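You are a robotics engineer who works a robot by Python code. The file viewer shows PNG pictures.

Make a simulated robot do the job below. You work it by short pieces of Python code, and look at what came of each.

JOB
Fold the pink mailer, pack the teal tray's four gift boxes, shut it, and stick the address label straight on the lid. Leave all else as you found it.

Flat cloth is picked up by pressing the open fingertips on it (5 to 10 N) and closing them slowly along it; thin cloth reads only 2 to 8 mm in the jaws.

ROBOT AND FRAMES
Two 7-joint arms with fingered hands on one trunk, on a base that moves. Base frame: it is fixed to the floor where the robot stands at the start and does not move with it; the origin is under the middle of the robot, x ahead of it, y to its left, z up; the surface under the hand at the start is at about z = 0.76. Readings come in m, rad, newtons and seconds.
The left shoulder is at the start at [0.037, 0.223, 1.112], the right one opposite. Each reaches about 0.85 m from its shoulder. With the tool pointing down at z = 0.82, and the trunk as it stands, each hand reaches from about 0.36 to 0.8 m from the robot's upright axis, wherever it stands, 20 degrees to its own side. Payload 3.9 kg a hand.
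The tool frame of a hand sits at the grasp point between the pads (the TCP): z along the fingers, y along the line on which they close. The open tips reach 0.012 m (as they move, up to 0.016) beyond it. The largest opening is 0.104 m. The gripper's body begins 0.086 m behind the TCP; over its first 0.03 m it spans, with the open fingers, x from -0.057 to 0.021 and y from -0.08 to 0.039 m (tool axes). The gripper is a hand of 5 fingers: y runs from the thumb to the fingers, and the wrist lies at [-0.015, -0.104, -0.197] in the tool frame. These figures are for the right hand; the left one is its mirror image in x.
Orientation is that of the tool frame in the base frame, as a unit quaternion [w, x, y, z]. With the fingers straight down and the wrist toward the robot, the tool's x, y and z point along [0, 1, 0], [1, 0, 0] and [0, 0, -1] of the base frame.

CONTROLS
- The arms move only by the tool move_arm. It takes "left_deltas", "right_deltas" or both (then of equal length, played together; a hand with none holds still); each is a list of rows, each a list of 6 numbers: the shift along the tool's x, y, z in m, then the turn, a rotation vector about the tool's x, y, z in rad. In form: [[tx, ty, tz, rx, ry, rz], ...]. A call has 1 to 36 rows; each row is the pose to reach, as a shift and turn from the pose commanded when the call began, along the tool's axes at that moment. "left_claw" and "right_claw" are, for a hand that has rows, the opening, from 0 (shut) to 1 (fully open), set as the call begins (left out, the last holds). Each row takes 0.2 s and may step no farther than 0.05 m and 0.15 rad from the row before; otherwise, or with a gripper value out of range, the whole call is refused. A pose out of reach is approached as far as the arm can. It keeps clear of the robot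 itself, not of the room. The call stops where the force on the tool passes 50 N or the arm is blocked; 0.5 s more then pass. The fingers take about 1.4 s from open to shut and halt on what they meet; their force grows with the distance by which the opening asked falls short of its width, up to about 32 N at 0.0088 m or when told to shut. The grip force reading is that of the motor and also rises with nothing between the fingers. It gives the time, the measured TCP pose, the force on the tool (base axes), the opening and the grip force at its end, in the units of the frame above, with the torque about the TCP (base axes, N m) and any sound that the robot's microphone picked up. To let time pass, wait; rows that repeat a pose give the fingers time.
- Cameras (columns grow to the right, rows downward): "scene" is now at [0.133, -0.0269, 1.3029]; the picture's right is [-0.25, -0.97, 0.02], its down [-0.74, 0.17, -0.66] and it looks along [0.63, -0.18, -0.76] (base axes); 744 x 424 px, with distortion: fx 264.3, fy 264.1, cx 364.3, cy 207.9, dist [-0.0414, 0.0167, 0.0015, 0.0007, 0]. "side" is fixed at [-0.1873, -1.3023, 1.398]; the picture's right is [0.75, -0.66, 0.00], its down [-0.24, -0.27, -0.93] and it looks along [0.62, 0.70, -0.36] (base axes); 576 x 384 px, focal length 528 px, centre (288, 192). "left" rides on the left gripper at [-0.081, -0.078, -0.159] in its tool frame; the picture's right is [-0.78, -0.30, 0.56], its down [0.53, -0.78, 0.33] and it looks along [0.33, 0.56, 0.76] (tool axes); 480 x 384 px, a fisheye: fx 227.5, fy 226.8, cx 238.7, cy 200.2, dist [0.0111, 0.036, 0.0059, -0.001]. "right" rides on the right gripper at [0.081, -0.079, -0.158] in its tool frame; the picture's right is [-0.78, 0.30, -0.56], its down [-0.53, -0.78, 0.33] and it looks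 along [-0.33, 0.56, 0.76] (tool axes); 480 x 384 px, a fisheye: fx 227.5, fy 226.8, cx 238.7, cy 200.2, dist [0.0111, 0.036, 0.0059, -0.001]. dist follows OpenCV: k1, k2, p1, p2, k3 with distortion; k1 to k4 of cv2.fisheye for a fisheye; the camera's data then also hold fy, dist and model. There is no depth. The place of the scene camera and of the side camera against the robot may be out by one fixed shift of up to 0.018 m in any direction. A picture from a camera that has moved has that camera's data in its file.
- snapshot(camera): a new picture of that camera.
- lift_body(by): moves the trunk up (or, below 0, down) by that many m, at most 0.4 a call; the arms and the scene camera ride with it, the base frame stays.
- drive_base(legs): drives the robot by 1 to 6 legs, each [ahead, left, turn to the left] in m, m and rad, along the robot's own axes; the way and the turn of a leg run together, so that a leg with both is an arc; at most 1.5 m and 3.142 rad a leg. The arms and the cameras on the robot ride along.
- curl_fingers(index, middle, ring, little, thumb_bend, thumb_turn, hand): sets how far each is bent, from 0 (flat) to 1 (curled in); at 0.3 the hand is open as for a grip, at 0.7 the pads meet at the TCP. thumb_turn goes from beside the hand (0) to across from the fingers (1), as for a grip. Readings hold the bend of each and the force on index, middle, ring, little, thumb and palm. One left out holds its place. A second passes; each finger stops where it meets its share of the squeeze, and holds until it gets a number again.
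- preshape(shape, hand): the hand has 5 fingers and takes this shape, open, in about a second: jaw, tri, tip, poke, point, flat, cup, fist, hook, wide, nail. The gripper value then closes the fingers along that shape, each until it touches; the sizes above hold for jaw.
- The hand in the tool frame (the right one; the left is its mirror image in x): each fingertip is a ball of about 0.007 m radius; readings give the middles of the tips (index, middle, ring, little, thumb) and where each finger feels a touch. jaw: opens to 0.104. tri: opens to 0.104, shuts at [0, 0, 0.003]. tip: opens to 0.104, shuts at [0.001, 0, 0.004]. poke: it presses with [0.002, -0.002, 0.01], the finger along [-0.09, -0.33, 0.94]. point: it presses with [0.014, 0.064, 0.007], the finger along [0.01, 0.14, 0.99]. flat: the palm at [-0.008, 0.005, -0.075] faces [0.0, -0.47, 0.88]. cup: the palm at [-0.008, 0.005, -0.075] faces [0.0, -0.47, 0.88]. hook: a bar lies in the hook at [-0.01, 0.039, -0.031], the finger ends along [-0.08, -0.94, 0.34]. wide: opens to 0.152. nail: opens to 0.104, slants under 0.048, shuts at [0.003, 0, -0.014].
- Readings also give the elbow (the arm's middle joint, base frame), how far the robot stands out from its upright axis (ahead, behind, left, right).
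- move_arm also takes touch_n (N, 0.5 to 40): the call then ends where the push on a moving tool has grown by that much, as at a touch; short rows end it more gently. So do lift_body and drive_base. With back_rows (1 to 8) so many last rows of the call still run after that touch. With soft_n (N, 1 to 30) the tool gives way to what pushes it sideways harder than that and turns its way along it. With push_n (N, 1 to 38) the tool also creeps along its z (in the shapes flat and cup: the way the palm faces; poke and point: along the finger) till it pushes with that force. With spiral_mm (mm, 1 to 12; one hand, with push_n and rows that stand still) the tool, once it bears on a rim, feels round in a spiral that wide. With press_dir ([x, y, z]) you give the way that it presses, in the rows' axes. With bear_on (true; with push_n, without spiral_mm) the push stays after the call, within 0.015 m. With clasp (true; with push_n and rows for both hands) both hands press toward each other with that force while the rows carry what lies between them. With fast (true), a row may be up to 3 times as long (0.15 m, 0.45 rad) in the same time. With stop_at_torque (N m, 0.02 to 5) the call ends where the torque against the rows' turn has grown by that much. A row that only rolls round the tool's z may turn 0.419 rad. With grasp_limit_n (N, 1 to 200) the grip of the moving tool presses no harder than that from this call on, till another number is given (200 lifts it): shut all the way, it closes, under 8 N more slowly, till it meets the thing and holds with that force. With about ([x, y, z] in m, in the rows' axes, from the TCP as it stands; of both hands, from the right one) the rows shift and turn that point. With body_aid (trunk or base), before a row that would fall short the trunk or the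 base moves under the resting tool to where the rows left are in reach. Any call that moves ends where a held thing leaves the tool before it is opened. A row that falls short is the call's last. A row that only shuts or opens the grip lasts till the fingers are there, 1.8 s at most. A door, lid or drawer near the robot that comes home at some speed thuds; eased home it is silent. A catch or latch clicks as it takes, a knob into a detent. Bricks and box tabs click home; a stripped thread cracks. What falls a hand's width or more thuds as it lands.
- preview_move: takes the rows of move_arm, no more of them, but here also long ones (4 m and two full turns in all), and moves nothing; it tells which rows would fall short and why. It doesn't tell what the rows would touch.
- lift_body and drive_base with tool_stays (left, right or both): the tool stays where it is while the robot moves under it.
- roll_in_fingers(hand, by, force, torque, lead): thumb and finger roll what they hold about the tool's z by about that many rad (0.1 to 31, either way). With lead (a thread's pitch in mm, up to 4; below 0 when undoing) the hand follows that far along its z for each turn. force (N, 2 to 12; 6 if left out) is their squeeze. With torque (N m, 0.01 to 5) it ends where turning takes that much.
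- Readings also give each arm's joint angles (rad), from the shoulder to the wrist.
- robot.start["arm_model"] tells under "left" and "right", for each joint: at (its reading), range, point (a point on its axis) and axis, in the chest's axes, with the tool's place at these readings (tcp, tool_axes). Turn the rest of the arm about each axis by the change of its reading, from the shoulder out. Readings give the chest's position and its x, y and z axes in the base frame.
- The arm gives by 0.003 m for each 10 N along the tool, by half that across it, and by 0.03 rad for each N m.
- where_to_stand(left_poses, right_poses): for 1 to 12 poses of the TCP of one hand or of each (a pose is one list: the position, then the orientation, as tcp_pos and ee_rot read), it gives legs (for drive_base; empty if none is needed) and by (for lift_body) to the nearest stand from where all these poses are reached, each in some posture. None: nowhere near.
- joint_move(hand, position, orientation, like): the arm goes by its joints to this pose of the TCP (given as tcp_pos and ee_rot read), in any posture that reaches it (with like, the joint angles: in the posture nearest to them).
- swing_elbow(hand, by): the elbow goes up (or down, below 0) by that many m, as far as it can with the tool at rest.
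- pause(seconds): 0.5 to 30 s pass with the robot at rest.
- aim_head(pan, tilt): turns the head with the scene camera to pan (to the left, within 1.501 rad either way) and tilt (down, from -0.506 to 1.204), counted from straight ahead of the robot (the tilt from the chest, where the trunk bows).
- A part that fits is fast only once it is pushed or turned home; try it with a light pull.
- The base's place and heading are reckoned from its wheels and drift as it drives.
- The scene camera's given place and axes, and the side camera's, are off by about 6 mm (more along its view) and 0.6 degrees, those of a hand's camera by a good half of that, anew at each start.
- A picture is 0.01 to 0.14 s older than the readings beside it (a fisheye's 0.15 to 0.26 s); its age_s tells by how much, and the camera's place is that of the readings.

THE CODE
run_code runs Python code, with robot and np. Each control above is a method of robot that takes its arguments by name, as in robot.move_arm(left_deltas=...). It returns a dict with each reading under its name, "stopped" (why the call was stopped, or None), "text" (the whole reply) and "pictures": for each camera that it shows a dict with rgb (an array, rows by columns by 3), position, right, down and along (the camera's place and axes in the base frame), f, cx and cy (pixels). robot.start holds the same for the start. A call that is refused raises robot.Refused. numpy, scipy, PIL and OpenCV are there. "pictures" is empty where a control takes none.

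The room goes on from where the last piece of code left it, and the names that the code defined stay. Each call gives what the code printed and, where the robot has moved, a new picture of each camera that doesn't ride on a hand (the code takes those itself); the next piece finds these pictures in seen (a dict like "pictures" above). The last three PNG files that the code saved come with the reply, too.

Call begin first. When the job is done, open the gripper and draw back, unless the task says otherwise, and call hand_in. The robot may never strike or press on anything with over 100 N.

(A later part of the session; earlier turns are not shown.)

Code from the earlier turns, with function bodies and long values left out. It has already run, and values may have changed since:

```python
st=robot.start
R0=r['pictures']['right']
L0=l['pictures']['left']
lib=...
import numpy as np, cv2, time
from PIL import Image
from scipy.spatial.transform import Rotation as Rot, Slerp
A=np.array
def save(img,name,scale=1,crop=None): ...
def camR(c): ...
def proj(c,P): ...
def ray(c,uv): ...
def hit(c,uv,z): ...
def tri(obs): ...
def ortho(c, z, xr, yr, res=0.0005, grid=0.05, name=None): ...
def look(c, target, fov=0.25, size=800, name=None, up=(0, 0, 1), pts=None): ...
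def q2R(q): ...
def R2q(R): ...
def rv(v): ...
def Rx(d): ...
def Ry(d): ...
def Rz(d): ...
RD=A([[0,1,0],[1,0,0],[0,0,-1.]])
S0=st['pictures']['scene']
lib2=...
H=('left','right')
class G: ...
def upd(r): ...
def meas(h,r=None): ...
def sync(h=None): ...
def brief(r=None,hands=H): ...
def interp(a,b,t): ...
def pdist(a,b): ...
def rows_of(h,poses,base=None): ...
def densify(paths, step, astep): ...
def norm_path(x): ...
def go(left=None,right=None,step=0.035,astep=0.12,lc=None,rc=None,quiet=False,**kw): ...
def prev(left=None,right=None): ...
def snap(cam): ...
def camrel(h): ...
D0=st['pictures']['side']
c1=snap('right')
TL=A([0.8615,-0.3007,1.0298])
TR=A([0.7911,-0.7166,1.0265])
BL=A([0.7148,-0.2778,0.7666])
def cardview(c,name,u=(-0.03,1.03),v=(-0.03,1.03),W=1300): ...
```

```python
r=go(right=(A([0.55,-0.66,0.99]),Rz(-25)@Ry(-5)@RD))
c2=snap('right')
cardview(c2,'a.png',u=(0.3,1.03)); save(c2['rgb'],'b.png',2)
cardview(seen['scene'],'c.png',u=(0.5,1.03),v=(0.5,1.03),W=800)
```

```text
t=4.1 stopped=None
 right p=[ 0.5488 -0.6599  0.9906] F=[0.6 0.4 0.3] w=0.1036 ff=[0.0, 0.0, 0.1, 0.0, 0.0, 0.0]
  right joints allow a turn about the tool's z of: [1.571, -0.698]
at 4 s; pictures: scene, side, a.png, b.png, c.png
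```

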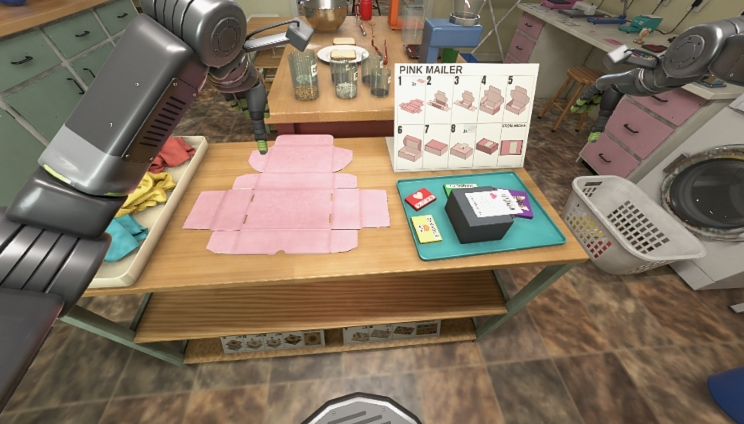

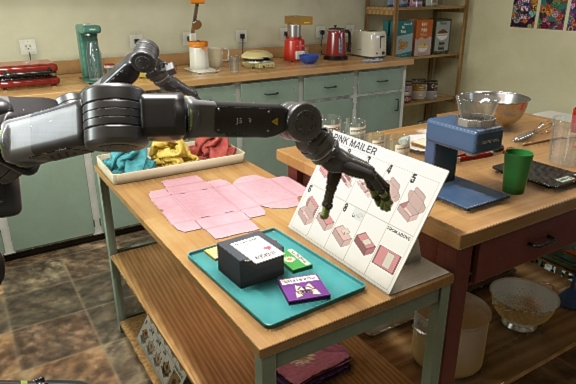

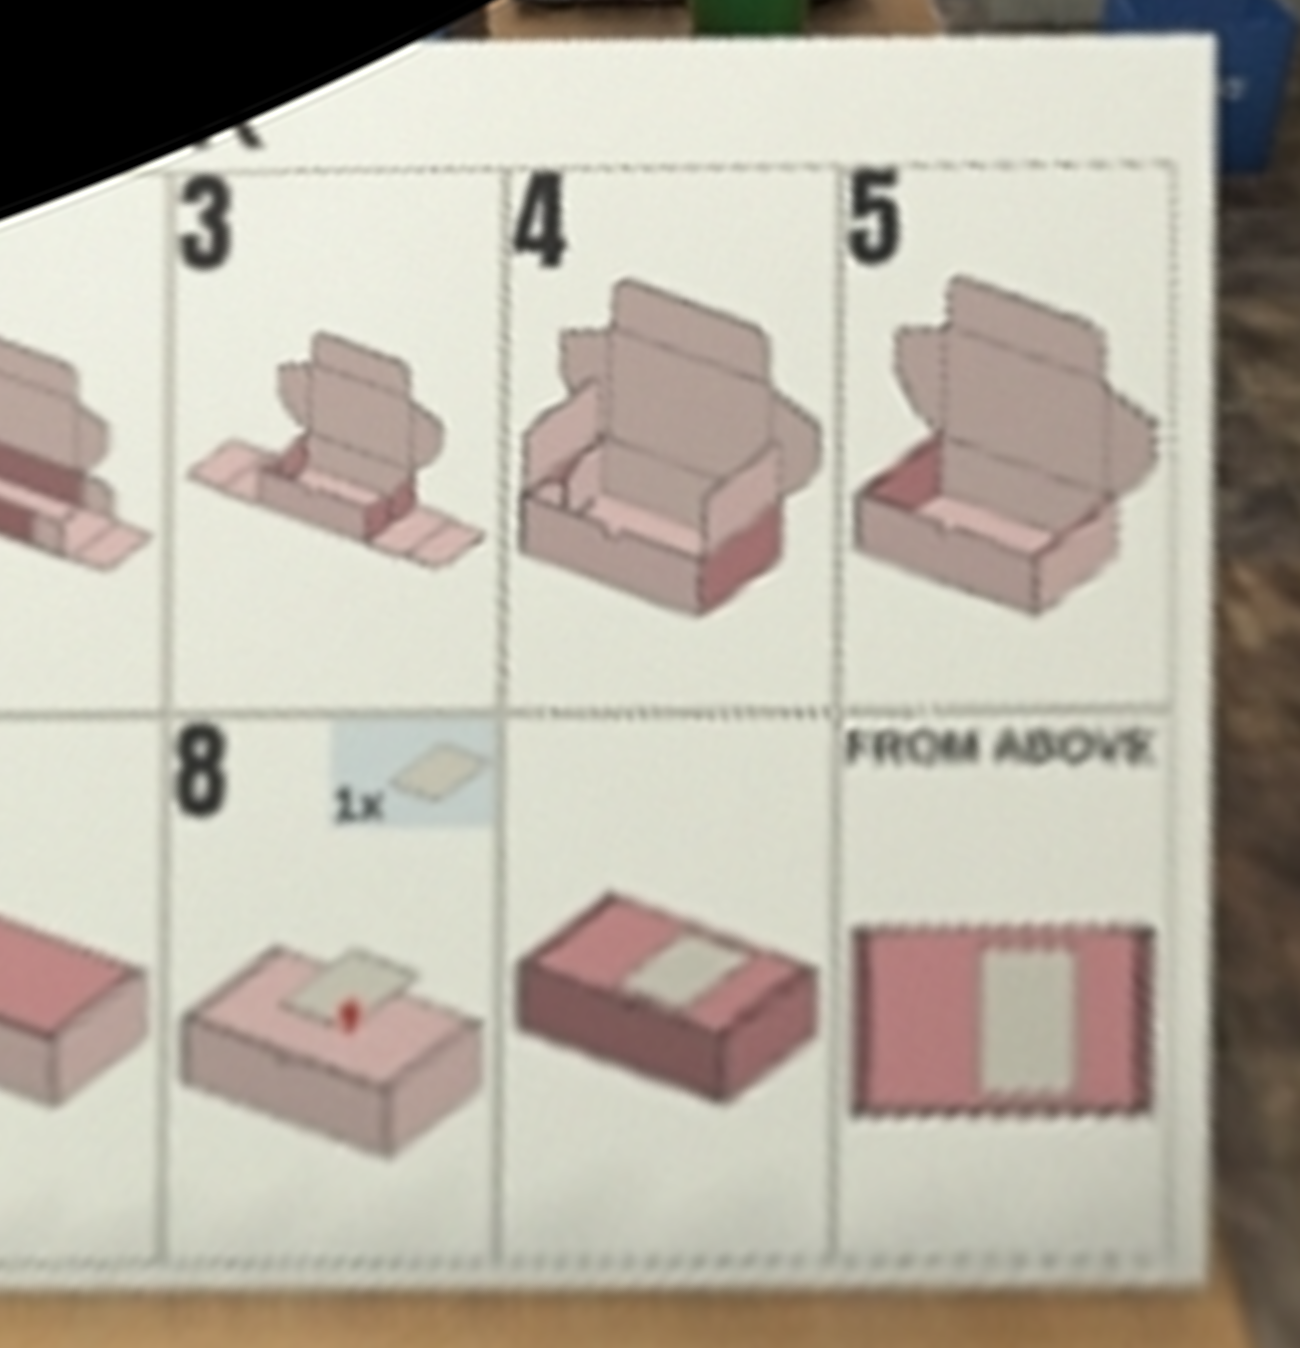

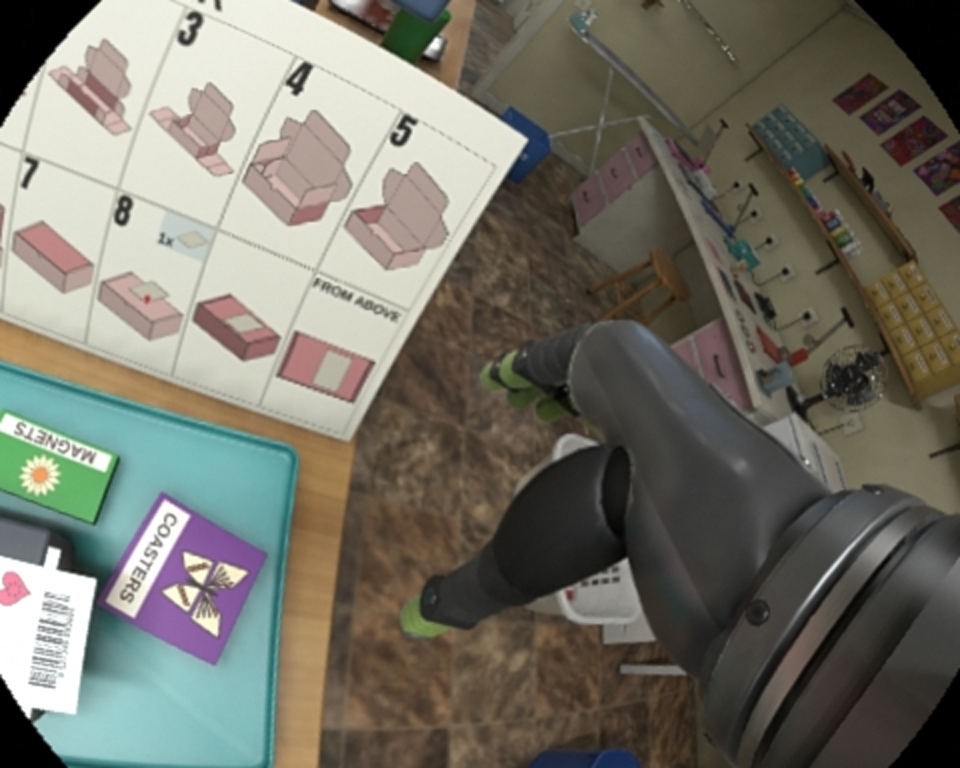

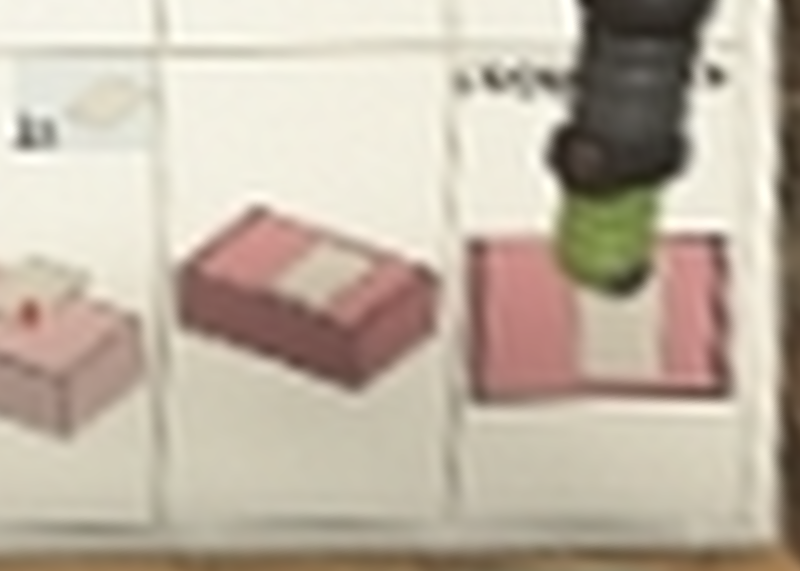

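```python
lib3 = r'''
AM=robot.start['arm_model']
AMN={h:dict(at=A(AM[h]['at']),rng=A(AM[h]['range']),pt=A(AM[h]['point']),ax=A(AM[h]['axis'])/np.linalg.norm(AM[h]['axis'],axis=1)[:,None],tcp=A(AM[h]['tcp']),R=A(AM[h]['tool_axes']).T) for h in H}
for h in H:
    u,s,vt=np.linalg.svd(AMN[h]['R']); AMN[h]['R']=u@vt
def _rod(a,t):
    K=A([[0,-a[2],a[1]],[a[2],0,-a[0]],[-a[1],a[0],0]]); return np.eye(3)+np.sin(t)*K+(1-np.cos(t))*K@K
def chest(r=None):
    r=r or G.r; M=A(r['chest axes']).T; u,s,vt=np.linalg.svd(M); return A(r['chest position']),u@vt
def fk(h,q,ch=None):
    m=AMN[h]; cp,cR=ch or chest(); R=cR.copy(); t=cp.copy(); pts=[]; axs=[]
    for i in range(7):
        pts.append(R@m['pt'][i]+t); axs.append(R@m['ax'][i])
        Ri=_rod(m['ax'][i],q[i]-m['at'][i]); t=t+R@(m['pt'][i]-Ri@m['pt'][i]); R=R@Ri
    return R@m['tcp']+t, R@m['R'], A(pts), A(axs)
def ik(h,p,R,q0=None,ch=None,margin=0.05,it=60):
    m=AMN[h]; q=A(q0 if q0 is not None else G.r[h+'_joint angles'],float); lo=m['rng'][:,0]+margin; hi=m['rng'][:,1]-margin; ch=ch or chest()
    mid=(lo+hi)/2; half=(hi-lo)/2
    for k in range(it):
        pp,RR,pts,axs=fk(h,q,ch); e=np.r_[p-pp,0.3*Rot.from_matrix(R@RR.T).as_rotvec()]
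        J=np.r_[np.cross(axs,pp-pts).T,0.3*axs.T]
        Jp=J.T@np.linalg.inv(J@J.T+1e-4*np.eye(6)); dq=Jp@e
        if k<it-12: dq+=(np.eye(7)-Jp@J)@(-0.3*((q-mid)/half)**5/half)
        dq*=min(1,0.3/max(np.abs(dq).max(),1e-9)); q=np.clip(q+dq,lo,hi)
    pp,RR,pts,axs=fk(h,q,ch)
    return q,np.linalg.norm(p-pp),np.linalg.norm(Rot.from_matrix(R@RR.T).as_rotvec()),pts
'''
open('/workdir/runs/start0/lib3.py','w').write(lib3); exec(lib3)
for h in H:
    p,R,pts,axs=fk(h,G.r[h+'_joint angles']); print(h,p,meas(h)[0],pdist((p,R),meas(h)),G.r[h+'_joint angles']); print(pts)
print(hit(S0,(360,394),0.25),hit(S0,(360,394),0.15),hit(S0,(360,394),0.3))
r=go(left=(A([0.60,0.16,0.93]),Rz(-15)@RD),right=(A([0.56,-0.22,0.99]),Rz(10)@RD))
l1=snap('left'); r1=snap('right')
save(l1['rgb'],'a.png',2); save(r1['rgb'],'b.png',2)
```

```text
left [0.6019 0.0485 1.0302] [0.6033 0.0469 1.028 ] (np.float64(0.003050224004921648), np.float64(0.0037005968800142065)) [1.442, 0.194, -0.843, 1.443, 0.639, -1.796, 0.805]
[[0.0371 0.152  1.1148]
 [0.0371 0.2215 1.1147]
 [0.1312 0.2405 1.0936]
 [0.3565 0.2702 1.0566]
 [0.414  0.2079 1.1073]
 [0.4975 0.0634 1.2275]
 [0.5306 0.0634 1.1835]]
right [ 0.5484 -0.6583  0.9933] [ 0.5488 -0.6599  0.9906] (np.float64(0.003173616713056384), np.float64(0.0033092931065153534)) [-0.641, 2.005, 0.442, 1.068, 1.861, -0.719, 0.229]
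[[ 0.0371 -0.155   1.1145]
 [ 0.0371 -0.2246  1.1145]
 [ 0.0648 -0.3138  1.1451]
 [ 0.1479 -0.5182  1.2104]
 [ 0.236  -0.5629  1.2065]
 [ 0.4317 -0.6203  1.1804]
 [ 0.4651 -0.636   1.1396]]
[ 0.2278 -0.0593  0.25  ] [ 0.2368 -0.0624  0.15  ] [ 0.2233 -0.0578  0.3   ]
t=7.9 stopped=None
 left p=[0.5985 0.1601 0.932 ] F=[ 0.2 -0.8  0.8] w=0.1035 ff=[0.0, 0.0, 0.0, 0.1, 0.0, 0.0]
 right p=[ 0.5568 -0.2197  0.9891] F=[-1.3  0.  -1.1] w=0.1036 ff=[0.1, 0.1, 0.0, 0.1, 0.0, 0.0]
  left joints allow a turn about the tool's z of: [1.745, -2.443] | right joints allow a turn about the tool's z of: [1.047, -1.571]
at 8 s; pictures: scene, side, a.png, b.png
```

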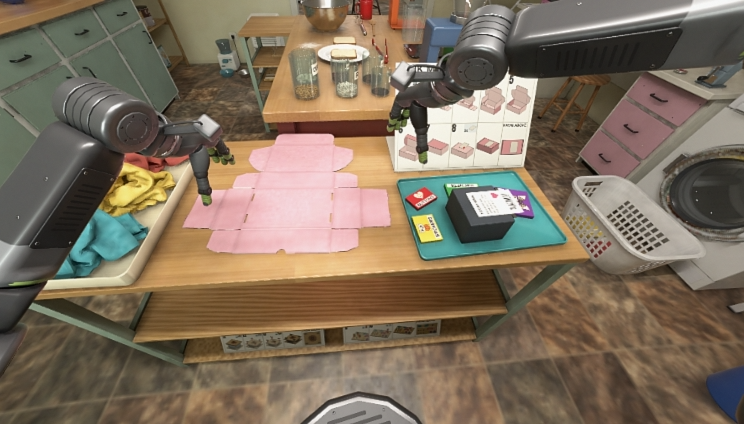

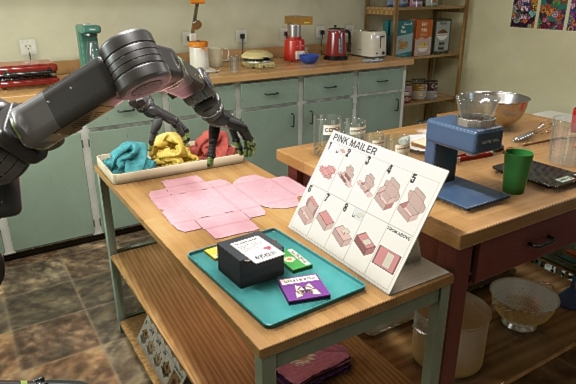

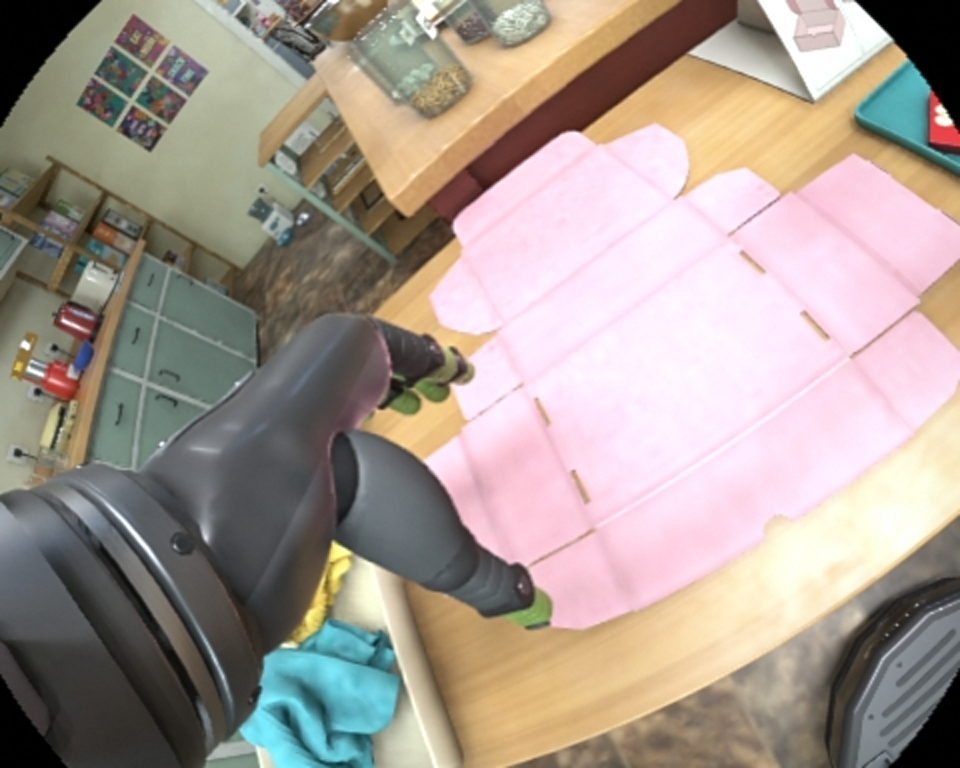

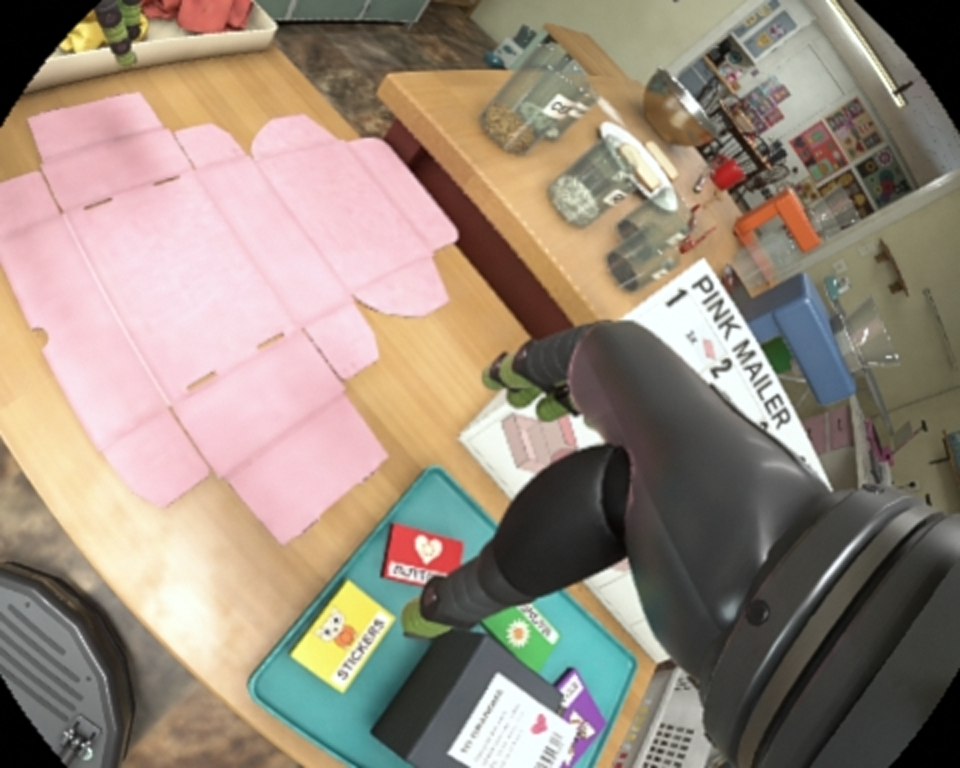

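```python
r=go(right=(A([0.56,-0.10,0.93]),Rz(0)@RD),quiet=True)
TIPS={}
for sh in ['nail','tip','tri','poke','point','flat','hook','wide','jaw']:
    r=upd(robot.preshape(shape=sh,hand='right')); TIPS[sh]=(r['right_bend'],A(r['right_fingertips'])); print(sh,r['right_bend'],r['right_fingertips'],r['right_gripper_width'])
CUR=[]
for b in [0,0.15,0.3,0.45,0.6,0.75,0.9,1.0]:
    r=upd(robot.curl_fingers(index=b,middle=b,ring=b,little=b,thumb_bend=0.0,thumb_turn=0.0,hand='right')); CUR.append((r['right_bend'],A(r['right_fingertips']))); print(r['right_bend'],r['right_fingertips'])
r=upd(robot.curl_fingers(index=0,middle=0,ring=0,little=0,hand='right'))
TH=[]
for tt in [0,0.5,1.0]:
  for b in [0,0.3,0.6,1.0]:
    r=upd(robot.curl_fingers(thumb_bend=b,thumb_turn=tt,hand='right')); TH.append((r['right_bend'],A(r['right_fingertips']))); print(r['right_bend'],r['right_fingertips'][4])
r=upd(robot.preshape(shape='nail',hand='right'))
print(r['text'])
```

```text
!! right off by 0.0133 m 0.018 rad
nail [0.31, 0.92, 0.93, 0.93, 0.3, 0.97] [[0.0011, 0.0577, 0.0032], [-0.0087, -0.0029, -0.0445], [-0.0259, -0.0064, -0.0526], [-0.0367, -0.0087, -0.0567], [-0.0002, -0.0585, 0.0021]] 0.1034
tip [0.3, 0.93, 0.95, 0.96, 0.3, 0.97] [[-0.0005, 0.0582, 0.0022], [-0.0081, -0.0033, -0.0471], [-0.0254, -0.0071, -0.0548], [-0.0366, -0.0085, -0.061], [0.0003, -0.0606, 0.0017]] 0.104
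tri [0.31, 0.33, 0.95, 0.96, 0.3, 0.97] [[0.0091, 0.0584, 0.003], [-0.0095, 0.0554, 0.0043], [-0.0254, -0.0071, -0.0548], [-0.0366, -0.0085, -0.061], [0.0003, -0.0606, 0.0017]] 0.1006
poke [0.65, 0.9, 0.91, 0.92, 1.0, 0.95] [[0.0019, 0.0068, 0.0049], [-0.0091, -0.0033, -0.0411], [-0.0242, -0.0064, -0.0485], [-0.0381, -0.0095, -0.0549], [0.0098, 0.0011, -0.0392]] 0.0002
point [0.27, 0.98, 0.96, 0.95, 0.99, 0.63] [[0.0146, 0.0638, -0.0009], [-0.0101, -0.0068, -0.0556], [-0.0247, -0.0117, -0.0568], [-0.0381, -0.0112, -0.0596], [0.018, 0.0331, -0.0277]] 0.0002
flat [0.04, 0.02, 0.08, 0.17, 0.33, 0.06] [[0.0119, 0.0932, -0.0208], [-0.0109, 0.1031, -0.0161], [-0.0316, 0.0889, -0.0153], [-0.0559, 0.0668, -0.0265], [0.0418, 0.0561, -0.0474]] 0.0958
hook [0.57, 0.48, 0.56, 0.63, 0.76, 0.15] [[0.0084, 0.0358, -0.0151], [-0.0107, 0.041, -0.0071], [-0.0288, 0.033, -0.0147], [-0.047, 0.0246, -0.0287], [0.0497, 0.0483, -0.0418]] 0.0398
wide [0.15, 0.19, 0.17, 0.03, 0.01, 0.81] [[0.006, 0.0809, -0.0138], [-0.0118, 0.0792, -0.0123], [-0.0272, 0.0785, -0.014], [-0.0464, 0.0735, -0.0338], [0.0068, -0.0779, -0.0102]] 0.128
jaw [0.3, 0.29, 0.29, 0.26, 0.33, 1.0] [[0.0058, 0.0599, 0.0023], [-0.0109, 0.0605, 0.0038], [-0.0266, 0.0609, -0.0008], [-0.0441, 0.0611, -0.0225], [0.0018, -0.0602, 0.0017]] 0.0972
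[0.09, 0.03, 0.0, 0.0, 0.06, 0.63] [[0.011, 0.0841, -0.0124], [-0.0109, 0.1026, -0.0163], [-0.0322, 0.0974, -0.0243], [-0.0528, 0.0757, -0.0354], [0.0555, -0.0759, -0.0208]]
[0.14, 0.15, 0.15, 0.16, 0.08, 0.16] [[0.0084, 0.0792, -0.0081], [-0.0111, 0.0839, -0.0026], [-0.0305, 0.0794, -0.0095], [-0.0482, 0.0682, -0.0274], [0.1015, -0.0548, -0.0677]]
[0.3, 0.3, 0.3, 0.3, 0.0, 0.05] [[0.0069, 0.0587, 0.0026], [-0.0111, 0.0588, 0.004], [-0.027, 0.0593, 0.0003], [-0.0438, 0.0569, -0.0193], [0.1069, -0.0465, -0.0909]]
[0.45, 0.45, 0.45, 0.45, 0.0, 0.05] [[0.0063, 0.0397, 0.0039], [-0.0111, 0.039, 0.0038], [-0.0287, 0.0401, -0.0007], [-0.0426, 0.04, -0.0113], [0.1069, -0.0465, -0.0909]]
[0.6, 0.6, 0.6, 0.47, 0.0, 0.05] [[0.0054, 0.0203, 0.0035], [-0.0108, 0.0199, 0.0037], [-0.0278, 0.0205, 0.0008], [-0.0476, 0.0361, -0.0101], [0.1069, -0.0465, -0.0909]]
[0.75, 0.75, 0.75, 0.58, 0.0, 0.05] [[0.0051, -0.0042, -0.0031], [-0.0101, -0.0022, -0.0048], [-0.0265, -0.0033, -0.0087], [-0.0405, 0.02, -0.0086], [0.1069, -0.0465, -0.0909]]
[0.83, 0.87, 0.87, 0.7, 0.0, 0.05] [[0.0039, -0.0156, -0.0204], [-0.0086, -0.0158, -0.0307], [-0.0242, -0.0189, -0.037], [-0.0413, 0.0062, -0.0095], [0.1069, -0.0465, -0.0909]]
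[0.92, 0.99, 0.99, 0.72, 0.0, 0.05] [[0.0047, -0.0155, -0.0425], [-0.0086, -0.008, -0.0566], [-0.0247, -0.0105, -0.0621], [-0.0404, -0.0005, -0.0113], [0.1069, -0.0465, -0.0909]]
[0.13, 0.22, 0.27, 0.26, 0.0, 0.05] [0.1069, -0.0465, -0.0909]
[0.01, 0.05, 0.08, 0.0, 0.34, 0.02] [0.1084, -0.0278, -0.0802]
[0.01, 0.0, 0.0, 0.0, 0.4, 0.12] [0.0957, 0.0049, -0.0665]
[0.01, 0.0, 0.0, 0.0, 1.0, 0.09] [0.0398, 0.0428, -0.0514]
[0.01, 0.0, 0.0, 0.0, 0.17, 0.42] [0.0778, -0.0663, -0.0323]
[0.01, 0.0, 0.0, 0.0, 0.31, 0.51] [0.072, -0.0555, -0.0214]
[0.01, 0.0, 0.0, 0.0, 0.32, 0.49] [0.0676, -0.0349, -0.0127]
[0.01, 0.0, 0.0, 0.0, 1.0, 0.26] [0.0321, 0.0366, -0.0399]
[0.01, 0.0, 0.0, 0.0, 0.14, 0.46] [0.074, -0.0688, -0.0302]
[0.01, 0.0, 0.0, 0.0, 0.31, 0.95] [0.0028, -0.0605, 0.0021]
[0.01, 0.0, 0.0, 0.0, 0.32, 1.0] [-0.0016, -0.0342, 0.0057]
[0.01, 0.0, 0.0, 0.0, 0.84, 0.8] [0.0069, 0.0225, -0.0095]
clock: 47.2
left_tcp_pos: [0.5987, 0.162, 0.9315]
left_ee_rot: [0.0, 0.792, 0.61, -0.001]
left_wrist_force: [0.9, 0.1, 0.0]
left_wrist_torque: [-0.02, 0.04, 0.02]
left_gripper_width: 0.1035
left_gripper_force: 0.1
left_shape: jaw
left_bend: [0.3, 0.3, 0.3, 0.3, 0.3, 0.97]
left_finger forces: [0.0, 0.1, 0.1, 0.1, 0.0, 0.1]
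left_fingertips: [[-0.0063, 0.0577, 0.0023], [0.0103, 0.0589, 0.0033], [0.0277, 0.0594, -0.0006], [0.0427, 0.0567, -0.0189], [-0.0005, -0.0587, 0.002]]
left_joint angles: [1.169, 0.536, -0.754, 1.625, 0.805, -1.515, 0.456]
left_elbow: [0.2988, 0.3772, 0.9868]
right_tcp_pos: [0.557, -0.1103, 0.9369]
right_ee_rot: [-0.002, 0.701, 0.713, 0.001]
right_wrist_force: [-0.2, 0.4, -0.3]
right_wrist_torque: [-0.03, -0.06, 0.01]
right_gripper_width: 0.0958
right_gripper_force: 0.1
right_shape: nail
right_bend: [0.31, 0.9, 0.92, 0.92, 0.33, 0.97]
right_finger forces: [0.0, 0.0, 0.1, 0.0, 0.1, 0.0]
right_fingertips: [[0.0003, 0.0561, 0.0035], [-0.009, -0.0047, -0.0418], [-0.0251, -0.0068, -0.0495], [-0.0373, -0.0088, -0.0541], [0.0009, -0.0557, 0.0036]]
right_joint angles: [-1.148, 2.557, 1.213, 1.796, 1.157, -1.121, 1.342]
right_elbow: [0.3088, -0.3894, 1.1981]
trunk travel left (down, up): [-0.231, 0.16]
robot x, y, heading: [-0.0017, -0.0003, 0.003]
stands out: [0.677, 0.402, 0.459, 0.461]
chest position: [-0.0001, 0.0003, 1.1158]
chest axes: [[0.9954, 0.0, -0.0957], [0.0, 1.0, -0.0001], [0.0957, 0.0001, 0.9954]]
head pan, tilt: [-0.25, 0.764]
at 47 s; pictures: scene, side
```

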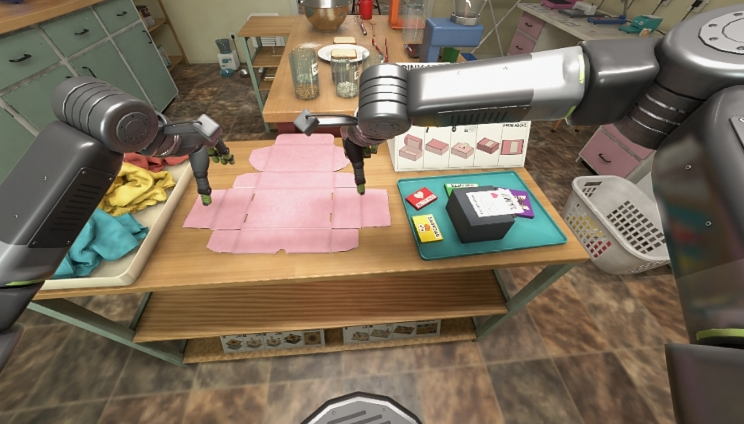

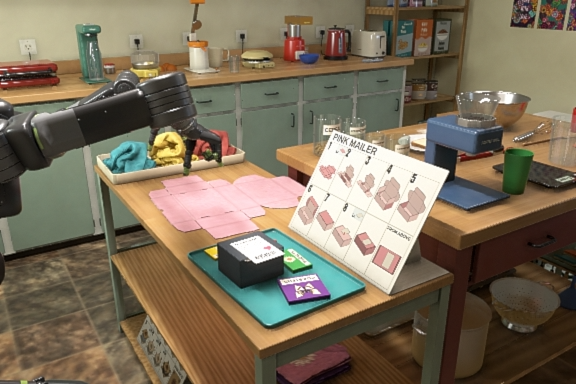

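```python
sync()
r=go(right=(A([0.56,-0.18,0.96]),RD),quiet=True)
r=upd(robot.swing_elbow(hand='right',by=-0.2)); print(r['right_joint angles'],r['right_elbow']); brief()
```

```text
[-1.155, 2.375, 1.255, 1.81, 1.182, -1.122, 1.173] [0.2727, -0.4362, 1.193]
t=51.4 stopped=None
 left p=[0.5984 0.1616 0.9313] F=[ 0.1  0.2 -0.5] w=0.1035 ff=[0.0, 0.1, 0.0, 0.0, 0.1, 0.0]
 right p=[ 0.5597 -0.181   0.9608] F=[ 0.3 -0.1  0. ] w=0.0943 ff=[0.0, 0.1, 0.1, 0.0, 0.0, 0.1]
  right hand out of reach, approached as far as the arm can: row 1
at 52 s; pictures: scene, side
```

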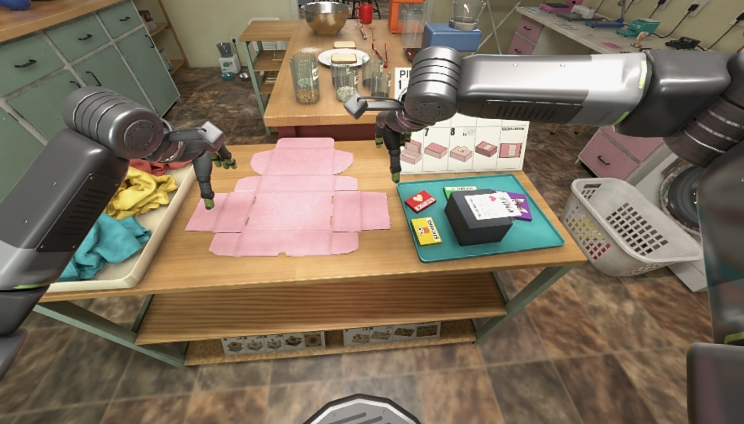

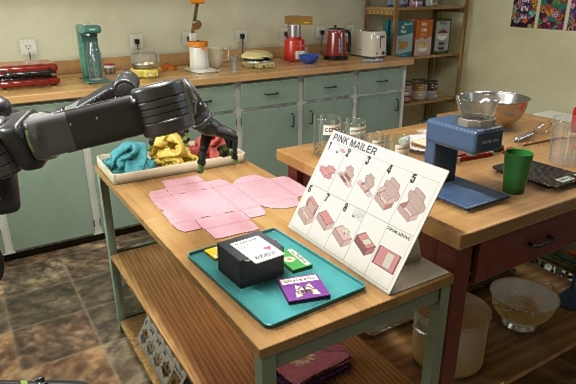

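```python
sync()
r=go(right=(A([0.46,-0.25,1.02]),RD),quiet=True); print(r['right_joint angles'])
q,e1,e2,pts=ik('right',A([0.50,-0.20,1.0]),RD,q0=[1.169, 0.536, -0.754, 1.625, 0.805, -1.515, 0.456]); print(q,e1,e2,pts)
r=upd(robot.joint_move(hand='right',position=[0.50,-0.20,1.0],orientation=R2q(RD),like=[float(x) for x in q])); sync(); brief(); print(r['right_joint angles'],r['right_elbow'])
```

```text
[-0.766, 2.058, 1.068, 2.154, 1.342, -1.189, 1.107]
[ 1.6667  0.9214 -1.3181  2.0254  1.1187 -1.4965  1.0727] 2.498001805406602e-16 1.1083704564300282e-16 [[ 0.0359 -0.1519  1.1188]
 [ 0.0359 -0.2215  1.1189]
 [ 0.0953 -0.2998  1.1195]
 [ 0.2493 -0.4707  1.1261]
 [ 0.3081 -0.395   1.1505]
 [ 0.3955 -0.2149  1.1973]
 [ 0.4286 -0.215   1.1534]]
t=60.6 stopped=None
 left p=[0.599  0.1588 0.9314] F=[-0.2 -0.1  0.3] w=0.1036 ff=[0.0, 0.0, 0.0, 0.0, 0.0, 0.0]
 right p=[ 0.5001 -0.1999  1.    ] F=[-0.2  0.8 -0.1] w=0.0958 ff=[0.0, 0.0, 0.0, 0.0, 0.0, 0.1]
[1.625, 0.908, -1.26, 2.028, 1.103, -1.532, 1.065] [0.2511, -0.4712, 1.12]
at 61 s; pictures: scene, side
```

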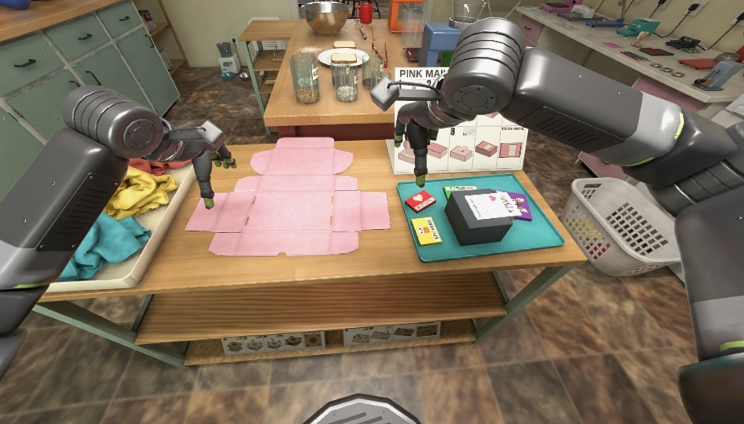

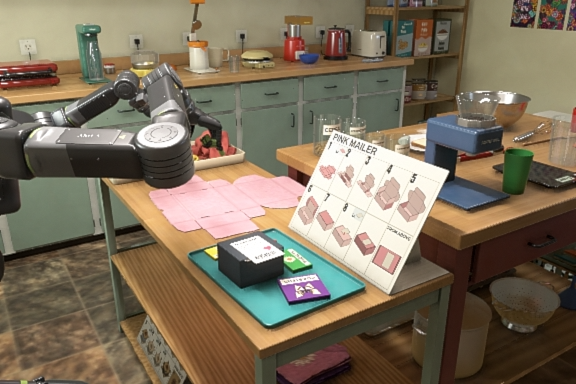

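```python
r=go(left=(A([0.50,0.30,1.0]),Rz(-10)@RD),quiet=True)
r=upd(robot.lift_body(by=0.08)); sync(); print(r['chest position'],r['chest axes'])
sc=snap('scene'); print(sc['position'])
P=A([0.40,0.0,1.17]); x=sc['position']-(P+A([0,-0.05,0])); x/=np.linalg.norm(x); z=A([0.15,1,0.]); z-=x*(z@x); z/=np.linalg.norm(z); R=np.stack([x,np.cross(z,x),z],1)
print(ik('right',P,R)[:3])
prev(right=(P,R))
```

```text
[-0.0205, 0.001, 1.1992] [[0.9997, 0.0, -0.0244], [0.0, 1.0, -0.0004], [0.0244, 0.0004, 0.9997]]
[ 0.0998 -0.0241  1.3967]
(array([ 0.5592,  0.7194, -0.7849,  2.1446,  0.8665,  0.2075,  0.8451]), np.float64(2.5776846797341143e-16), np.float64(2.389002289885048e-16))
every row is in reach
right fingertips at the last pose, as now bent (base frame): [[0.432, -0.002, 1.216], [0.398, -0.047, 1.16], [0.408, -0.057, 1.148], [0.416, -0.063, 1.14], [0.363, 0.007, 1.122]]
at 67 s; pictures: scene, side
```

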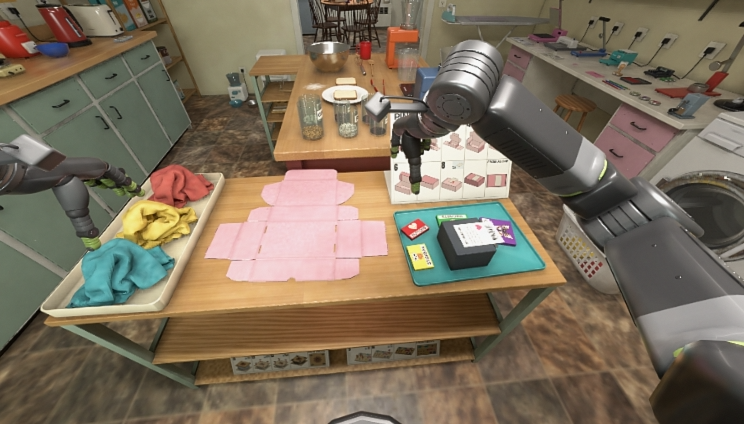

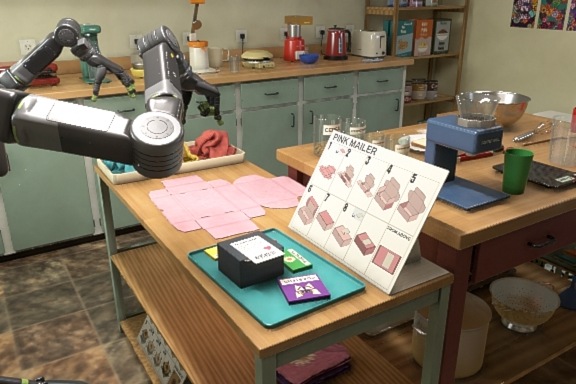

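```python
P=A([0.36,0.03,1.22]); x=sc['position']-(P+A([0,-0.03,0])); x/=np.linalg.norm(x); z=A([0.15,1,0.]); z-=x*(z@x); z/=np.linalg.norm(z); R=np.stack([x,np.cross(z,x),z],1)
r=go(right=(P,R))
def hold(h,n=5,**kw):
    r=upd(robot.move_arm(**{h+'_deltas':[[0]*6]*n},**kw)); return r
def profile(h='right',res=0.0005):
    c=snap('scene'); p,R=meas(h)
    zs=np.arange(0.04,-0.16,-res); ys=np.arange(0.12,-0.10,-res)
    Y,Z=np.meshgrid(ys,zs,indexing='ij'); Pw=p+Y[...,None]*R[:,1]+Z[...,None]*R[:,2]+0.003*R[:,0]
    uv=proj(c,Pw).astype(np.float32); im=cv2.remap(c['rgb'],uv[...,0],uv[...,1],cv2.INTER_CUBIC); ov=im.copy()
    for y in np.arange(-0.1,0.12,0.02): k=int(round((0.12-y)/res)); cv2.line(ov,(0,k),(im.shape[1],k),(255,255,0) if abs(y)<1e-6 else (0,255,255),1)
    for z in np.arange(-0.16,0.04,0.02): k=int(round((0.04-z)/res)); cv2.line(ov,(k,0),(k,im.shape[0]),(255,255,0) if abs(z)<1e-6 else (0,255,255),1)
    im=cv2.addWeighted(im,0.75,ov,0.25,0)
    for t in G.r[h+'_fingertips']: cv2.circle(im,(int((0.04-t[2])/res),int((0.12-t[1])/res)),2,(255,0,0),-1)
    cv2.putText(im,'%s w=%.3f'%(G.r[h+'_shape'],G.r[h+'_gripper_width']),(5,15),0,0.5,(255,255,255),1)
    print(G.r[h+'_shape'],G.r[h+'_gripper_width'],G.r[h+'_bend'],G.r[h+'_fingertips'])
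    return im
ims=[]
for c in [0.5,0.3,0.0]:
    hold('right',8,right_claw=c); ims.append(profile())
upd(robot.preshape(shape='jaw',hand='right')); 
for c in [1,0.4,0.0]:
    hold('right',8,right_claw=c); ims.append(profile())
save(np.vstack([np.hstack(ims[:3]),np.hstack(ims[3:])]),'a.png')
ims=[]
for sh in ['flat','point','poke','hook','wide','fist']:
    upd(robot.preshape(shape=sh,hand='right')); upd(robot.pause(seconds=1.0)); ims.append(profile())
save(np.vstack([np.hstack(ims[:3]),np.hstack(ims[3:])]),'b.png')
```

```text
t=73.4 stopped=None
 right p=[0.3573 0.0305 1.2208] F=[ 0.   0.  -0.1] w=0.0958 ff=[0.1, 0.0, 0.1, 0.0, 0.0, 0.0]
  right joints allow a turn about the tool's z of: [2.443, -6.283]
nail 0.0524 [0.56, 0.93, 0.95, 0.96, 0.38, 1.0] [[0.0002, 0.0328, -0.0107], [-0.0082, -0.0037, -0.0465], [-0.0254, -0.0071, -0.0555], [-0.0381, -0.0078, -0.0621], [-0.0009, -0.0343, -0.0119]]
nail 0.0308 [0.7, 0.93, 0.95, 0.96, 0.5, 1.0] [[0.0019, 0.0221, -0.0141], [-0.0082, -0.0037, -0.0465], [-0.0254, -0.0071, -0.0555], [-0.0364, -0.0084, -0.0621], [0.0017, -0.0238, -0.0147]]
nail 0.0 [0.77, 1.0, 1.0, 1.0, 0.52, 1.0] [[0.0047, 0.003, -0.014], [-0.0087, -0.0027, -0.0566], [-0.0263, -0.0046, -0.0637], [-0.0381, -0.0057, -0.069], [0.0017, -0.0062, -0.0159]]
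jaw 0.098 [0.3, 0.3, 0.3, 0.3, 0.34, 0.97] [[0.006, 0.0578, 0.0029], [-0.0108, 0.0583, 0.0036], [-0.0269, 0.06, 0.0002], [-0.0429, 0.0571, -0.0184], [0.0002, -0.0597, 0.0019]]
jaw 0.0425 [0.54, 0.54, 0.54, 0.54, 0.52, 1.0] [[0.0062, 0.0281, 0.0036], [-0.0112, 0.0279, 0.0037], [-0.0269, 0.0282, -0.0008], [-0.0426, 0.031, -0.0121], [-0.0013, -0.0287, 0.0031]]
jaw 0.0 [0.7, 0.71, 0.71, 0.71, 0.75, 1.0] [[0.0073, 0.004, 0.0049], [-0.0081, 0.0019, 0.0028], [-0.0272, 0.0041, 0.0003], [-0.0424, 0.0052, -0.012], [-0.0003, -0.0005, 0.0003]]
flat 0.0002 [0.0, 0.0, 0.0, 0.0, 0.7, 0.0] [[0.0118, 0.0963, -0.0253], [-0.0114, 0.1043, -0.0163], [-0.0334, 0.0973, -0.0239], [-0.0547, 0.0762, -0.0358], [0.0386, 0.0569, -0.0471]]
point 0.0961 [0.29, 1.0, 1.0, 1.0, 0.99, 0.87] [[0.0143, 0.0612, -0.0004], [-0.0099, -0.0071, -0.0581], [-0.0251, -0.0099, -0.0626], [-0.037, -0.0098, -0.0669], [0.0167, 0.0308, -0.0266]]
poke 0.0 [0.71, 0.93, 0.95, 0.96, 1.0, 1.0] [[0.0026, 0.0013, 0.0029], [-0.0092, -0.0039, -0.0471], [-0.0253, -0.0065, -0.055], [-0.037, -0.0087, -0.0607], [0.0059, -0.003, -0.0407]]
hook 0.0399 [0.6, 0.53, 0.58, 0.67, 0.76, 0.13] [[0.0077, 0.0331, -0.016], [-0.0101, 0.0368, -0.0094], [-0.0283, 0.0308, -0.0167], [-0.047, 0.0211, -0.0302], [0.0484, 0.0475, -0.0426]]
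wide 0.1522 [0.14, 0.16, 0.13, 0.0, 0.0, 1.0] [[0.0065, 0.0821, -0.0146], [-0.0118, 0.0837, -0.0128], [-0.0269, 0.0831, -0.0173], [-0.0454, 0.0769, -0.0373], [0.0002, -0.0842, -0.0149]]
fist 0.0959 [1.0, 1.0, 1.0, 1.0, 0.85, 0.85] [[0.006, -0.0058, -0.0582], [-0.0098, -0.0074, -0.0571], [-0.0245, -0.0092, -0.0631], [-0.0377, -0.0096, -0.0672], [0.0203, 0.0179, -0.0188]]
at 105 s; pictures: scene, side, a.png, b.png
```

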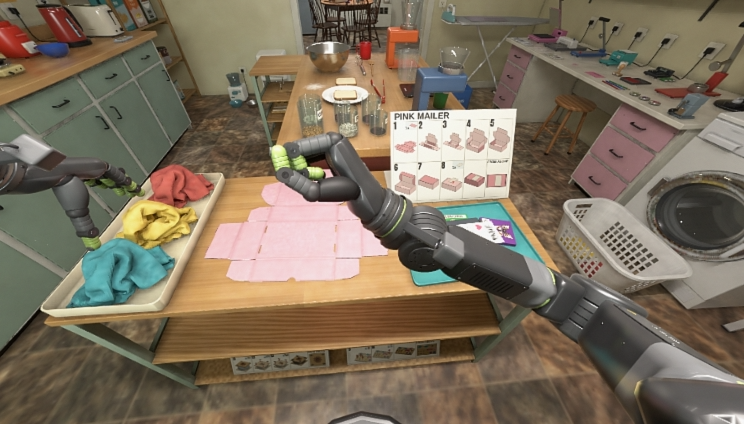

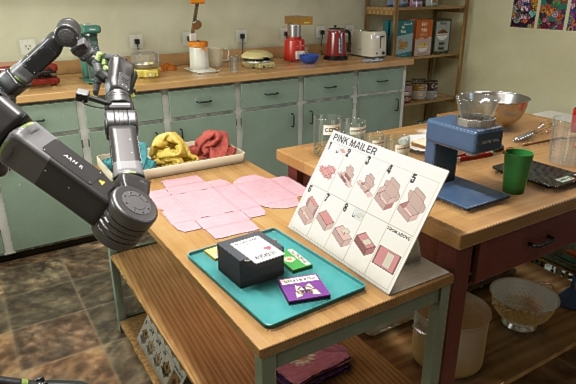

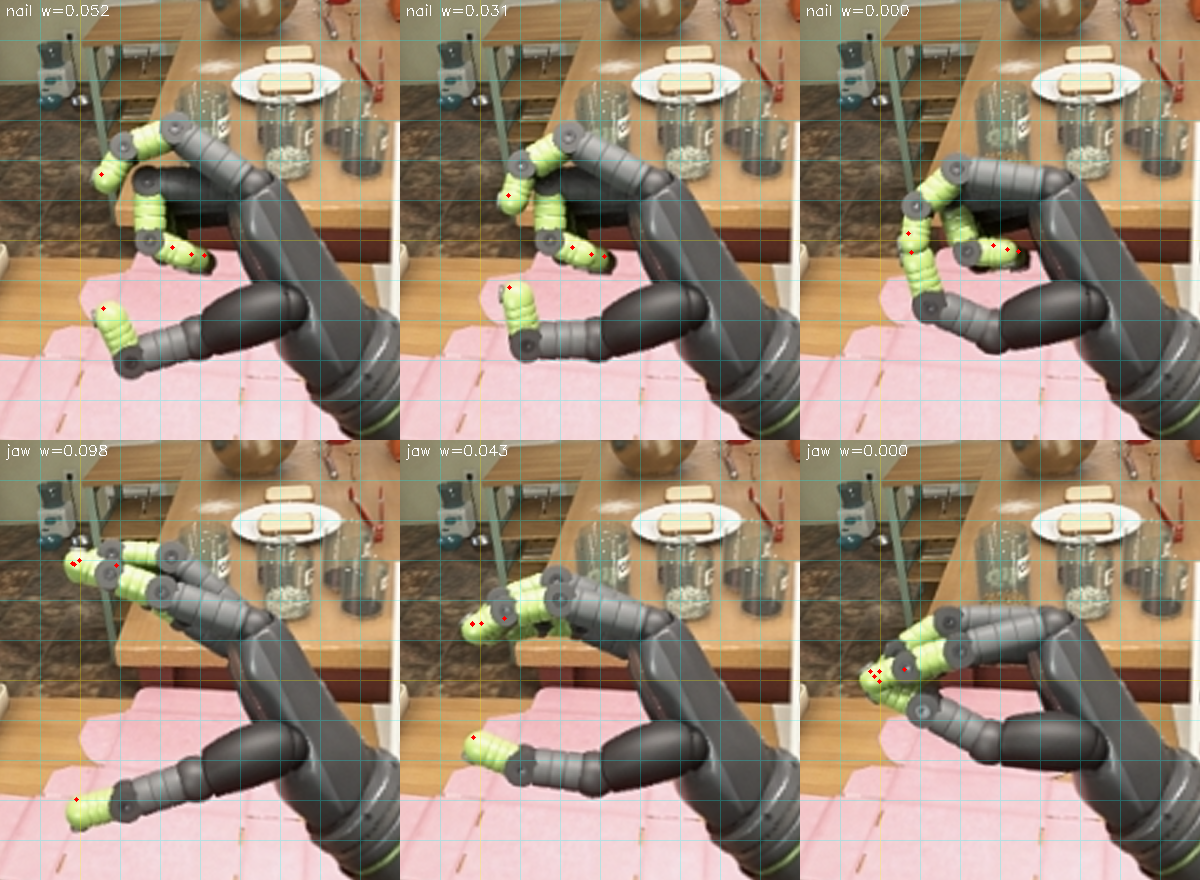

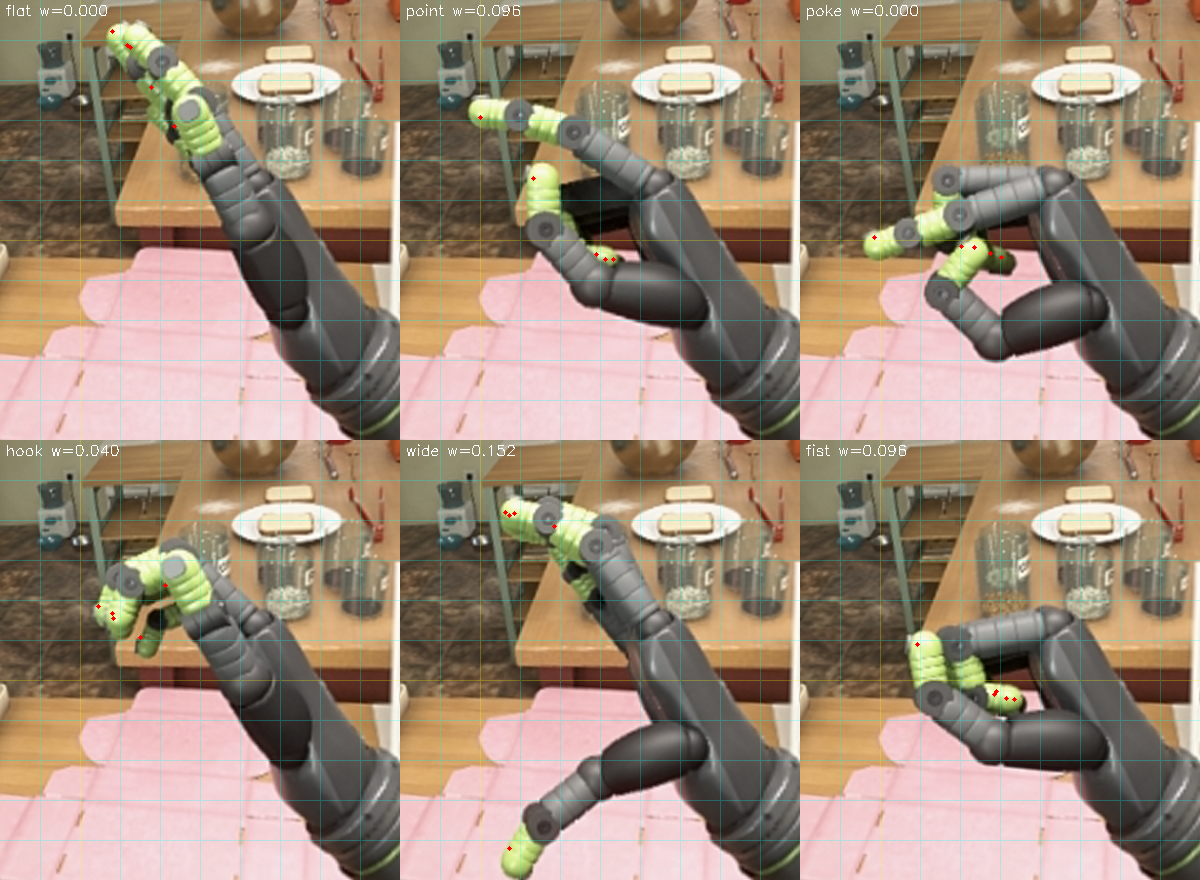

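```python
upd(robot.preshape(shape='jaw',hand='right')); hold('right',2,right_claw=1)
sync()
r=go(right=(A([0.48,-0.22,1.05]),RD),left=(A([0.48,0.22,1.05]),RD)); print(r['right_joint angles'],r['left_joint angles'])
r=upd(robot.drive_base(legs=[[0.0,0.0,-0.21],[0.055,0.165,0.0]])); sync(); brief(); print(r['robot x, y, heading'],r['chest position'])
r=upd(robot.aim_head(pan=0.0,tilt=0.85)); sync()
```

```text
t=110.6 stopped=None
 left p=[0.4809 0.219  1.05  ] F=[-0.3  0.1 -0.4] w=0.1036 ff=[0.0, 0.1, 0.0, 0.1, 0.0, 0.0]
 right p=[ 0.4827 -0.2202  1.0483] F=[-0.7  0.7 -0.4] w=0.0976 ff=[0.1, 0.0, 0.0, 0.1, 0.0, 0.1]
  left joints allow a turn about the tool's z of: [3.665, -2.443] | right joints allow a turn about the tool's z of: [2.443, -3.665]
[1.101, 0.831, -0.782, 2.046, 0.887, -1.695, 0.873] [0.988, 0.737, -0.611, 2.054, 0.803, -1.803, 0.787]
t=113.6 stopped=None
 left p=[0.6057 0.2649 1.0503] F=[ 0.1 -0.6 -0.5] w=0.1036 ff=[0.1, 0.1, 0.1, 0.0, 0.0, 0.1]
 right p=[ 0.5156 -0.1646  1.0495] F=[-0.1 -0.4 -0.1] w=0.0976 ff=[0.1, 0.0, 0.0, 0.1, 0.0, 0.1]
[0.09, 0.1481, -0.214] [0.0696, 0.155, 1.1994]
at 115 s; pictures: scene, side
```

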